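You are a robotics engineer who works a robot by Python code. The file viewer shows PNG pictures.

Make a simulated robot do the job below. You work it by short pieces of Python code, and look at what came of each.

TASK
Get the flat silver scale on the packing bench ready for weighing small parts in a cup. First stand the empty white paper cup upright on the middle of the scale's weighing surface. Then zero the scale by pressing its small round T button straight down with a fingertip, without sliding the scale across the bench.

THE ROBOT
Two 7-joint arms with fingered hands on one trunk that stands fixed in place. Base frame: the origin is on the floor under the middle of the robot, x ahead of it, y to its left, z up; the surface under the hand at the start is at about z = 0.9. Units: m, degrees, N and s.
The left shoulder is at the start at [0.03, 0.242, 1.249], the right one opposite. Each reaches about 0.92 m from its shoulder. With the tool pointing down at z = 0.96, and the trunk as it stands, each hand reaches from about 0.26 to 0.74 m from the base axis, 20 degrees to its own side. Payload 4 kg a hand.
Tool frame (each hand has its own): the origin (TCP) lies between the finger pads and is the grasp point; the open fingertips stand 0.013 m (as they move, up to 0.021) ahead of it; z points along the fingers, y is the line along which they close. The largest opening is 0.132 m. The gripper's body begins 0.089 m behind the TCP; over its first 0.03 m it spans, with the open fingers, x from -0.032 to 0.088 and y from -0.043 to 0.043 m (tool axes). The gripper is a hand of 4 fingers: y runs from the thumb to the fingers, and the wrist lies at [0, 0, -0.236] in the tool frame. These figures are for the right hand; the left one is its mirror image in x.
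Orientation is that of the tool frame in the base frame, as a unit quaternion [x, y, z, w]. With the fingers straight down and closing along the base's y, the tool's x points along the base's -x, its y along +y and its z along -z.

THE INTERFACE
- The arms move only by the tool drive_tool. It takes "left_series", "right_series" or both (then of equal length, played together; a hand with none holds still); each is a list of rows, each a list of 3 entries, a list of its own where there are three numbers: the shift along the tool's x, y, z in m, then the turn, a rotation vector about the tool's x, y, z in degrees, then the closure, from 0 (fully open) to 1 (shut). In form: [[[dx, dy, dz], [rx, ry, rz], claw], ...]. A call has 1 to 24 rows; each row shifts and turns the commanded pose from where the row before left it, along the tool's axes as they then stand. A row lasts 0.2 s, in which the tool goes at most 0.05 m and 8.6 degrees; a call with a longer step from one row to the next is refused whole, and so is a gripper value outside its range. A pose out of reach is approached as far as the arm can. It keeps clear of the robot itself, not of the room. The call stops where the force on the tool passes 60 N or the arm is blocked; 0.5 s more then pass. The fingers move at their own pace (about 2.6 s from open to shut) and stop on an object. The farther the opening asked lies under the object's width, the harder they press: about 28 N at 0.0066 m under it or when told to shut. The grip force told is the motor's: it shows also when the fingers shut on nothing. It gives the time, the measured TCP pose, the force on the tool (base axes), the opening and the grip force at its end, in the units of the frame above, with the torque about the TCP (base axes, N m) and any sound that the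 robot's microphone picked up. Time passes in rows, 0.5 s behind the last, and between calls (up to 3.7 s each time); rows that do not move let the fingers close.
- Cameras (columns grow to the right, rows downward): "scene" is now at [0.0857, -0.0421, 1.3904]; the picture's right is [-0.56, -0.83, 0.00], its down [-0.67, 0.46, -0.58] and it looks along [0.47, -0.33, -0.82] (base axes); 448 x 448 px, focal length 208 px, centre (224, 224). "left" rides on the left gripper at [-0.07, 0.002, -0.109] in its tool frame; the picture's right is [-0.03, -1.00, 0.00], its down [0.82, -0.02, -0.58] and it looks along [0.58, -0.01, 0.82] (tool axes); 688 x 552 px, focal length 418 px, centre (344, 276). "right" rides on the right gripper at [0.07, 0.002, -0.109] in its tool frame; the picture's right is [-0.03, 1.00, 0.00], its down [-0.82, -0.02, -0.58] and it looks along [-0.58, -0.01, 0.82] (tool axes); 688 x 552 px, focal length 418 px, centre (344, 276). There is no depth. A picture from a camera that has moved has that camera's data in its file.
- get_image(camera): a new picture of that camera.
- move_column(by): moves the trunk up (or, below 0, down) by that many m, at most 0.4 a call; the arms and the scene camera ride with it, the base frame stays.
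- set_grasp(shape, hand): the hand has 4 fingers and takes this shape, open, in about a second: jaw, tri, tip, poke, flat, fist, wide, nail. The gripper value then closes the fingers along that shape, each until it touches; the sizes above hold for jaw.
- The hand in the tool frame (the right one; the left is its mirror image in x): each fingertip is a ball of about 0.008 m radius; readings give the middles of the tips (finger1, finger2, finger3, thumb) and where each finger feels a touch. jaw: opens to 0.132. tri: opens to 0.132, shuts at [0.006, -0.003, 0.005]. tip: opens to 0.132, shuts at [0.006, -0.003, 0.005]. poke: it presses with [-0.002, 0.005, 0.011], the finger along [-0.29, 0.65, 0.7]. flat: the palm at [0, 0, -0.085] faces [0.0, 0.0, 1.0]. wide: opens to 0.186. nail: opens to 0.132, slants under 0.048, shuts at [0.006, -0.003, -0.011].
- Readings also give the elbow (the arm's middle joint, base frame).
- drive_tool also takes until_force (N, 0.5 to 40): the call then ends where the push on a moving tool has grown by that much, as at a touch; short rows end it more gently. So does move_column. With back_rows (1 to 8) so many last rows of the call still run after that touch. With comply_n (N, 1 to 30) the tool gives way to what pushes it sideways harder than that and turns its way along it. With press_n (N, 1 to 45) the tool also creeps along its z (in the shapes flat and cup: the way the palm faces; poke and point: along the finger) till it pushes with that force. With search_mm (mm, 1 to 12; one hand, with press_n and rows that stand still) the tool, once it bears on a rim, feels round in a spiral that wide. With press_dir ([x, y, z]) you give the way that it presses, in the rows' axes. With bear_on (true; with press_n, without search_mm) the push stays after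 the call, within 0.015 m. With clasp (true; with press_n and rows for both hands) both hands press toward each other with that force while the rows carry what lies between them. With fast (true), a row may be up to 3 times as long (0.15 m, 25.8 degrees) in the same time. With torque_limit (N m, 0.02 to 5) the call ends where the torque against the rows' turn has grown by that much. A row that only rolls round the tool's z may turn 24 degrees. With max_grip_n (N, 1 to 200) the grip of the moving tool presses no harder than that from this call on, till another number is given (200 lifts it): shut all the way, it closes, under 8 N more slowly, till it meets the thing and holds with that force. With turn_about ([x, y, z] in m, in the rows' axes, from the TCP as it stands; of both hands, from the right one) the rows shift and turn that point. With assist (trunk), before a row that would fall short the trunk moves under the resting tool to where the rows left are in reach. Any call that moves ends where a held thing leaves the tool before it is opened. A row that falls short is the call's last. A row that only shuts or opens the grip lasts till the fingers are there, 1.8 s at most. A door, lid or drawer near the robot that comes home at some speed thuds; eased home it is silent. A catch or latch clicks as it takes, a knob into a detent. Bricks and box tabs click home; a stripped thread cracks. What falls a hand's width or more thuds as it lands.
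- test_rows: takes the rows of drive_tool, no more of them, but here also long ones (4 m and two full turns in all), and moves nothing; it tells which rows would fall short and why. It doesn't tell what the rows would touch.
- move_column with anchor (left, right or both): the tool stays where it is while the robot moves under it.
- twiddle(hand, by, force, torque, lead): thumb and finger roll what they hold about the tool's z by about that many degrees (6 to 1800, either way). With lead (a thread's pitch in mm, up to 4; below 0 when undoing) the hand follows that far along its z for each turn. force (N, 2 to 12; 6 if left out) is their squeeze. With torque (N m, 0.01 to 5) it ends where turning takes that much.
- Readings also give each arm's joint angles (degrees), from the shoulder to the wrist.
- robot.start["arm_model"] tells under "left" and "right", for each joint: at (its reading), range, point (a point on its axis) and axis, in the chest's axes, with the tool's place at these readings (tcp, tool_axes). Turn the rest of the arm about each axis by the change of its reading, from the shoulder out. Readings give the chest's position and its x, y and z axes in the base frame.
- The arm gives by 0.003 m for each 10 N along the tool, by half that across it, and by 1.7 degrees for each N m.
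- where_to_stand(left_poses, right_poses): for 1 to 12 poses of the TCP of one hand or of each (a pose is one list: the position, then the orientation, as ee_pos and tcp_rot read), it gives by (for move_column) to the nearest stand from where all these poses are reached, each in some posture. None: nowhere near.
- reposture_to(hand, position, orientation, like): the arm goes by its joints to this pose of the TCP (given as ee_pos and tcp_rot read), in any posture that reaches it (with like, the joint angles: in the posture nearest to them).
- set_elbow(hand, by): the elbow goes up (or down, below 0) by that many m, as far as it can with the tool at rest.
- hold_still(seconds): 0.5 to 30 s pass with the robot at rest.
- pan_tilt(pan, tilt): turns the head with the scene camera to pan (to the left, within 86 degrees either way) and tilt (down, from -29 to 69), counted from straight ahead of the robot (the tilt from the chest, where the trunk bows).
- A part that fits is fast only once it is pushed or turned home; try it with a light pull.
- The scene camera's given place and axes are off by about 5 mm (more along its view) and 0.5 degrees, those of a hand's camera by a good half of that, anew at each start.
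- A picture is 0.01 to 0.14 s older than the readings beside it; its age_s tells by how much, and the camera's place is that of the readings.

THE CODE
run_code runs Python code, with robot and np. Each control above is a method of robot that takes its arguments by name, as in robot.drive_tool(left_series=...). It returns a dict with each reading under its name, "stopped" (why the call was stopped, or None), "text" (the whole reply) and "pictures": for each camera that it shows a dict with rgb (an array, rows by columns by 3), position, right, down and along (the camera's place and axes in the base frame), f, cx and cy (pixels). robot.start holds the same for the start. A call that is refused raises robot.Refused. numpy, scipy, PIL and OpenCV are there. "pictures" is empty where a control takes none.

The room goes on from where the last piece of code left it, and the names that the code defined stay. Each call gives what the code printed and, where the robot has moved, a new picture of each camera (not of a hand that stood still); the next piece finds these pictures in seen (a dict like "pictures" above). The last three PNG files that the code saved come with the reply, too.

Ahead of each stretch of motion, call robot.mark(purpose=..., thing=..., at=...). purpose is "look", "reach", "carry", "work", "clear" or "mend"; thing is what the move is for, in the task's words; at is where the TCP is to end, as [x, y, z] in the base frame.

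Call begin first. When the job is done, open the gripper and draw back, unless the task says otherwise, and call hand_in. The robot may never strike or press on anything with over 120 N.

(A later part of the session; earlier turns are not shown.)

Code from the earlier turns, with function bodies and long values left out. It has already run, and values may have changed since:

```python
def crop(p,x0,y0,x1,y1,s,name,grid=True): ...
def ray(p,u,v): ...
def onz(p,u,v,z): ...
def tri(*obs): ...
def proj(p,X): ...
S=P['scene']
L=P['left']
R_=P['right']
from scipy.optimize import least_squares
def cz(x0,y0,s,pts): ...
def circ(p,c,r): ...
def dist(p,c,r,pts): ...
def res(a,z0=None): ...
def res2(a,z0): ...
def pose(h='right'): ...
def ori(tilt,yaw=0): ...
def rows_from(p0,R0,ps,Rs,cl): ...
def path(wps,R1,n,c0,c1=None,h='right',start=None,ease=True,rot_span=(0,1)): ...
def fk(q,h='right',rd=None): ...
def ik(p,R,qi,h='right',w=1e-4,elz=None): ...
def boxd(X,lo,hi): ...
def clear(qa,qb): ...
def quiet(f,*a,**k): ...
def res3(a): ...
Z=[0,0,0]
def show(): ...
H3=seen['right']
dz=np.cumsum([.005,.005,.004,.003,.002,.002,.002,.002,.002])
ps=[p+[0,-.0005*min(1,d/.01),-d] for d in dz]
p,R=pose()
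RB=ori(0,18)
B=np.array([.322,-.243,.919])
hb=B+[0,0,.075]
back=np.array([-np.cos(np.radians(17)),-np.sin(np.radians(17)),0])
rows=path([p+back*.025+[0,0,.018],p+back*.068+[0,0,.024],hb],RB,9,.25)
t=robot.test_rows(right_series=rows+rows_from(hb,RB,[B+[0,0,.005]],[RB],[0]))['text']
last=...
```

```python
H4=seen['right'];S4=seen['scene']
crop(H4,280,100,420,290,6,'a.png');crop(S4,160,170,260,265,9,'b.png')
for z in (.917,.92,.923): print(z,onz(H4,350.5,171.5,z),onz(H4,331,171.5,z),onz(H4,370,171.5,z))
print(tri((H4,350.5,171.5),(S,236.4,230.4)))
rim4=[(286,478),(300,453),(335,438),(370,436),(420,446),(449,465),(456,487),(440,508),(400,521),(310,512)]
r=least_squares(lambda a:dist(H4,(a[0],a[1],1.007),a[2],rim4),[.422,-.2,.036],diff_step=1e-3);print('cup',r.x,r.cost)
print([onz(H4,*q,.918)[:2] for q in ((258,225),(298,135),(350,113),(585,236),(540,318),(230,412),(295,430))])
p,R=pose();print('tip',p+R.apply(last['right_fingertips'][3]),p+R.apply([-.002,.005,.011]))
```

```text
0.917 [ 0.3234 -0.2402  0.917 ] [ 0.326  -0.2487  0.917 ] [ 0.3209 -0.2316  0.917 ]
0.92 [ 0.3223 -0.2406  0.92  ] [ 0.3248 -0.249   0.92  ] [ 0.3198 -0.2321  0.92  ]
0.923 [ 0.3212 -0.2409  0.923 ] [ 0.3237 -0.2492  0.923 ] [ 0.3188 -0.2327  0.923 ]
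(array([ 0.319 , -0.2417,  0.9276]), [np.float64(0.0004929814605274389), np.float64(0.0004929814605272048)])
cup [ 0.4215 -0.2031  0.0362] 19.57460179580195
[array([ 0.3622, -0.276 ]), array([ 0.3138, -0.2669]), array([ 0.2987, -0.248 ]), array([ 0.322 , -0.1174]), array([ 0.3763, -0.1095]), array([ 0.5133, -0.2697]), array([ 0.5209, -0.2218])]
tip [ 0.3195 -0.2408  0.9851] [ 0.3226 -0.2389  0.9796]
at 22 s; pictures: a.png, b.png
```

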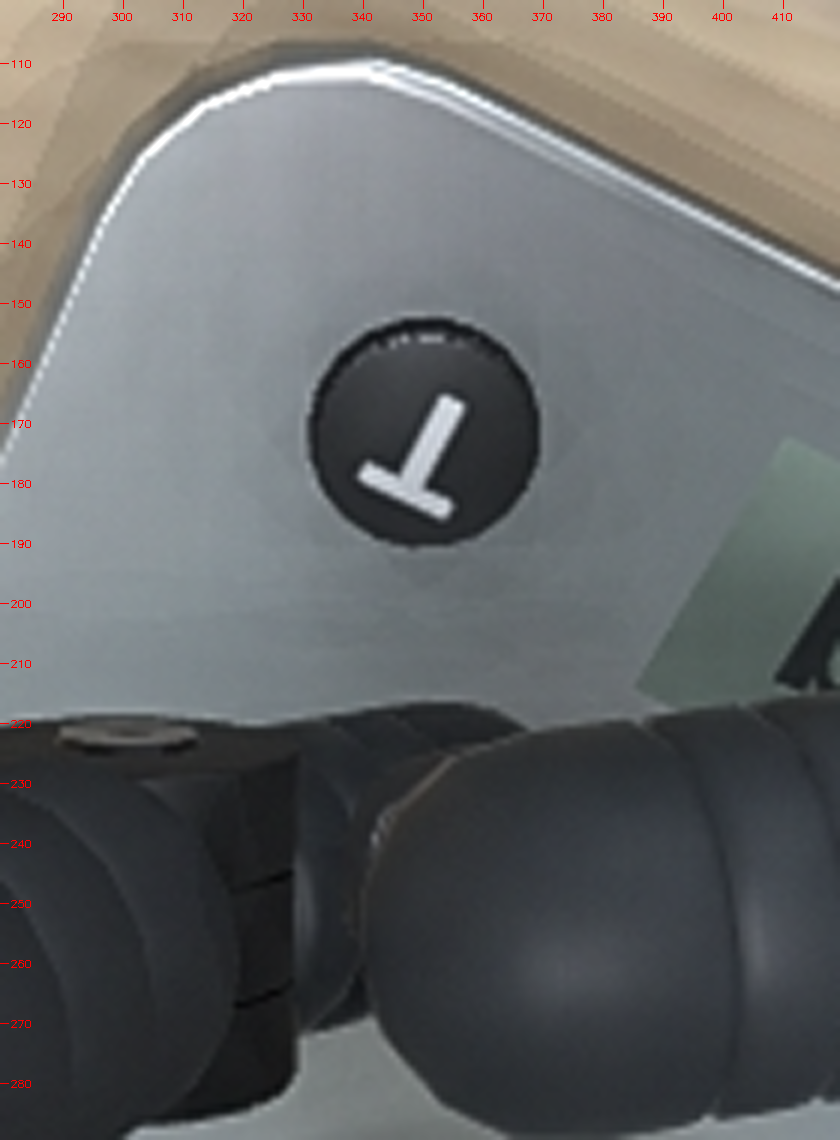

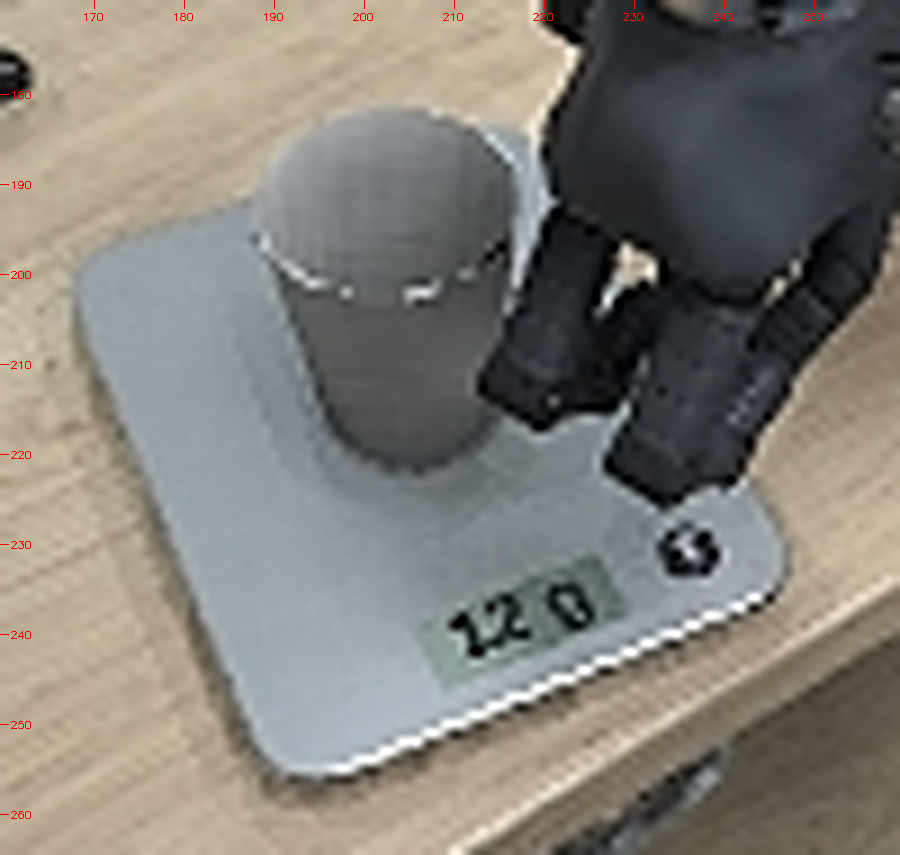

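```python
p,R=pose();tipo=R.apply(last['right_fingertips'][3])
BT=np.array([.3218,-.2405,.921])
C0=BT+[0,0,.008]-tipo;print(C0)
a=C0+[0,0,.009]
robot.mark(purpose='reach',thing='T button',at=a.tolist())
last=robot.drive_tool(right_series=path([a+[0,0,.015],a],R,5,0));show()
p,R=pose();print('tip',p+R.apply(last['right_fingertips'][3]))
if not last['stopped'] and np.linalg.norm((p-a)[:2])<.003:
    dz=np.cumsum([.003,.003,.002]+[.0015]*9+[-.006,-.012,-.016,-.016])
    ps=[p-[0,0,d] for d in dz]
    robot.mark(purpose='work',thing='T button',at=(C0-[0,0,.002]).tolist())
    last=robot.drive_tool(right_series=rows_from(p,R,ps,[R]*len(ps),[0]*len(ps)),until_force=5,back_rows=4);show()
    print(last['stopped'])
```

```text
[ 0.3245 -0.244   0.9345]
max step 0.011694662977745345 0.0
time: 23.4
right_ee_pos: [0.3247, -0.2432, 0.9455]
right_tcp_rot: [-0.156, 0.988, 0.002, 0.0]
right_contact_force: [-0.4, 0.4, -0.6]
right_torque: [-0.03, 0.03, 0.03]
right_grip_width: 0.0001
right_gripper_force: 0.0
right_shape: poke
right_fingertips: [[0.0172, 0.0116, -0.0335], [-0.0181, 0.0113, -0.0333], [-0.0183, -0.011, -0.0325], [-0.0007, -0.0002, 0.006]]
right_joint angles: [52.8, 61.2, -60.3, 137.9, -106.3, 99.1, 142.6]
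right_elbow: [0.1884, -0.5395, 1.1381]
right joints allow a turn about the tool's z of: [30.0, -310.0]
tip [ 0.3254 -0.2432  0.9395]
time: 26.9
right_ee_pos: [0.3236, -0.2449, 0.9841]
right_tcp_rot: [-0.156, 0.988, 0.002, 0.0]
right_contact_force: [0.4, 0.2, -0.4]
right_torque: [-0.01, 0.0, 0.02]
right_grip_width: 0.0001
right_gripper_force: 0.0
right_shape: poke
right_fingertips: [[0.0172, 0.0116, -0.0335], [-0.0181, 0.0113, -0.0333], [-0.0183, -0.011, -0.0325], [0.0, 0.0004, 0.0052]]
right_joint angles: [56.9, 61.0, -56.4, 139.5, -99.3, 103.3, 144.5]
right_elbow: [0.1971, -0.5408, 1.1511]
right joints allow a turn about the tool's z of: [30.0, -310.0]
a touch in row 8; it went on from row 13
heard: click
None
at 27 s; pictures: scene, right
```

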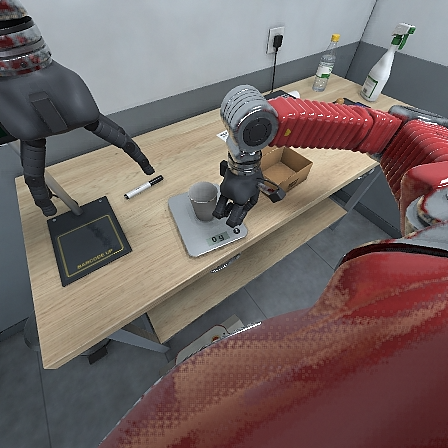

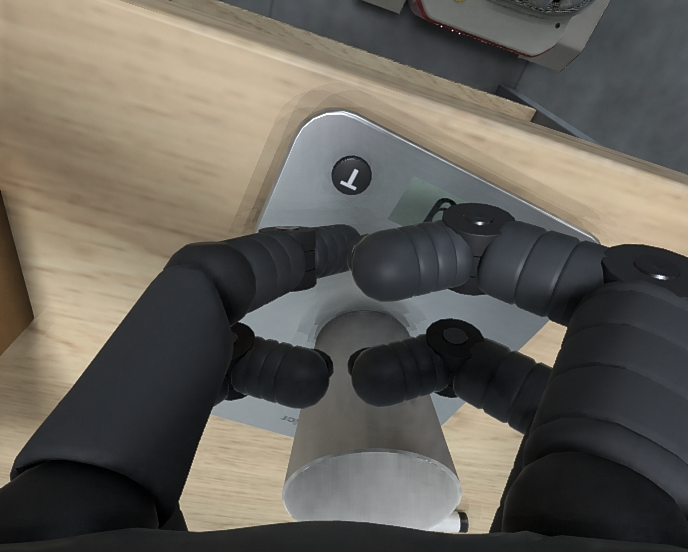

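```python
p,R=pose();E=np.array([.325,-.32,1.10])
rows=path([p+[0,-.008,.045],E],R,7,0)
t=robot.test_rows(right_series=rows)['text'];print(t)
if t.startswith('every'):
    robot.mark(purpose='clear',thing='scale',at=E.tolist())
    last=robot.drive_tool(right_series=rows)
    last=robot.set_grasp(shape='jaw',hand='right');show()
S5=robot.get_image(camera='scene')['pictures']['scene']
crop(S5,160,170,260,265,9,'a.png');crop(S,160,170,260,265,9,'b.png')
Lf=robot.get_image(camera='left')['pictures']['left'];crop(Lf,420,0,688,240,3,'c.png')
```

```text
max step 0.02491177523117064 0.0
every row is in reach
right fingertips at the last pose, as now bent (base frame): [[0.305, -0.314, 1.132], [0.339, -0.303, 1.133], [0.346, -0.324, 1.132], [0.325, -0.319, 1.094]]
time: 29.6
right_ee_pos: [0.3252, -0.3177, 1.1007]
right_tcp_rot: [-0.156, 0.988, 0.002, -0.001]
right_contact_force: [-0.6, 0.6, 0.2]
right_torque: [0.0, -0.01, -0.02]
right_grip_width: 0.1278
right_gripper_force: 0.1
right_shape: jaw
right_fingertips: [[0.0178, 0.0719, 0.0059], [-0.0183, 0.0708, 0.006], [-0.0181, -0.0718, 0.0061], [0.017, -0.072, 0.0065]]
right_joint angles: [73.9, 74.0, -52.0, 135.3, -78.5, 107.7, 133.5]
right_elbow: [0.1497, -0.5778, 1.2317]
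at 30 s; pictures: scene, right, a.png, b.png, c.png
```

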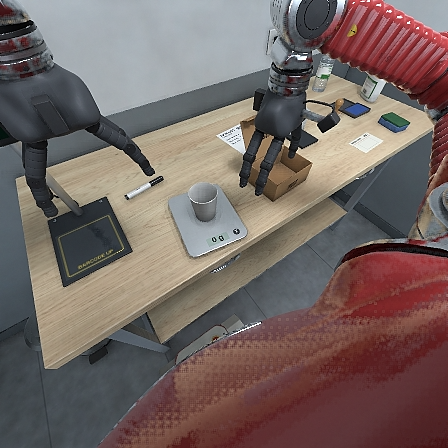

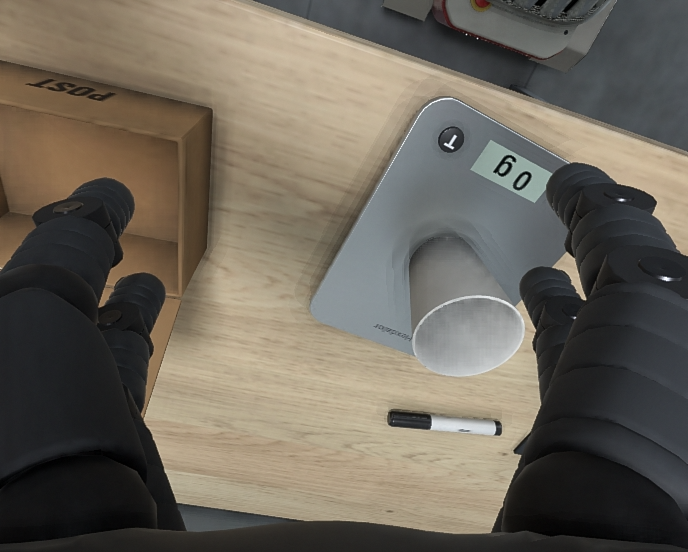

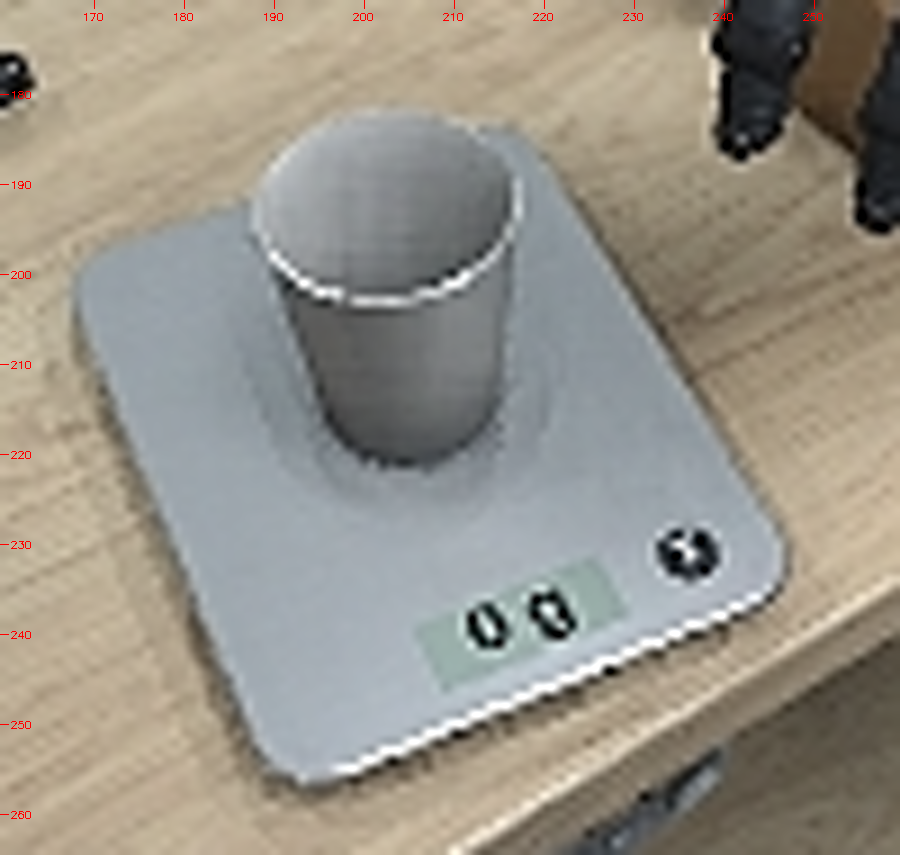

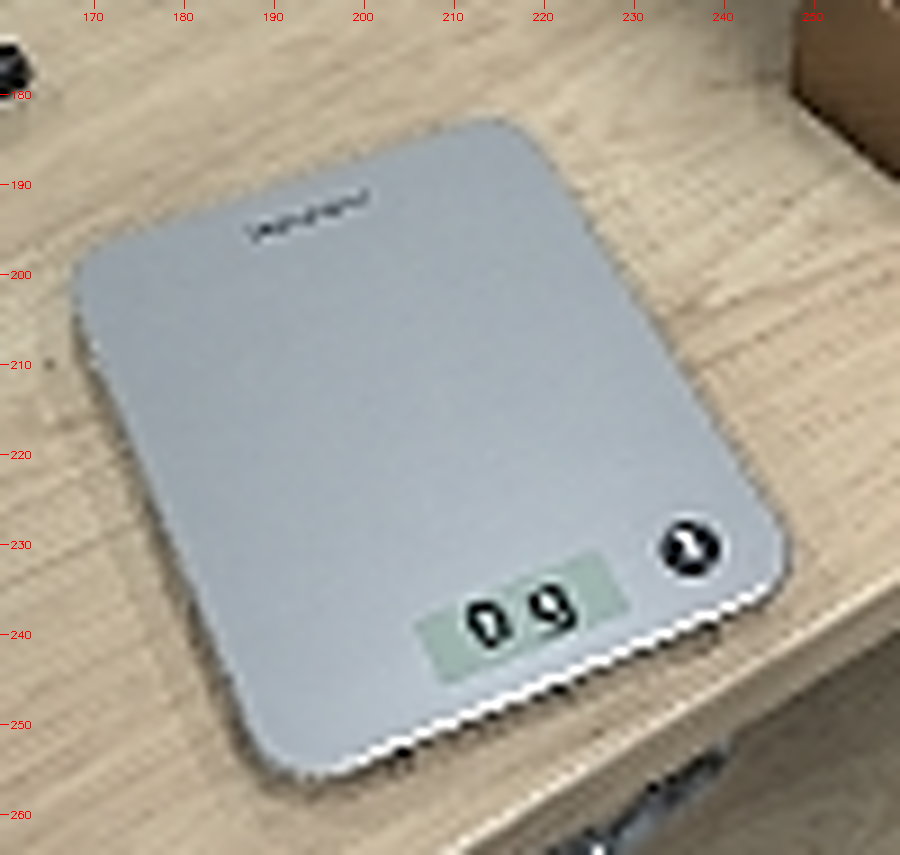

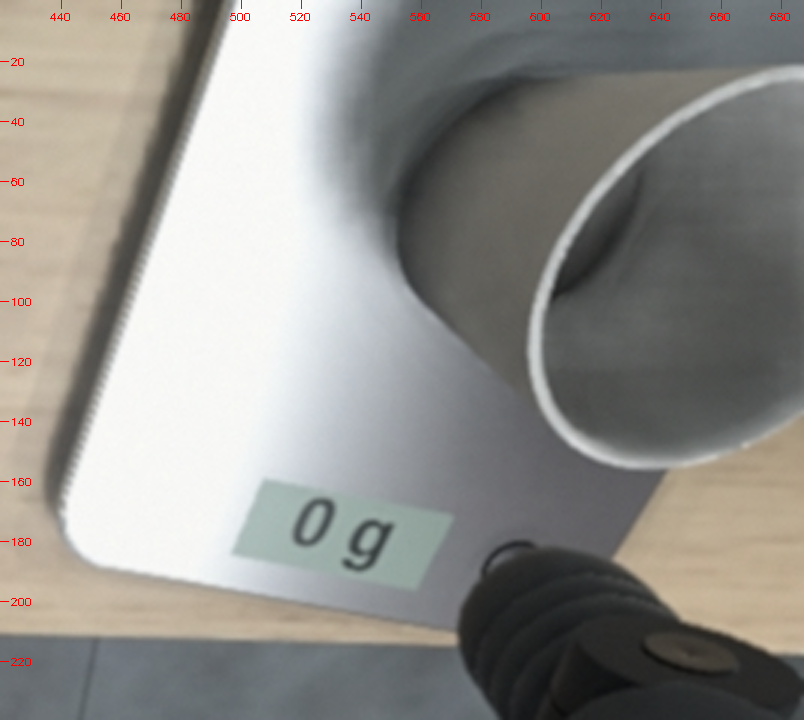

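Request:
hand_in()

```text
Handed in.
```

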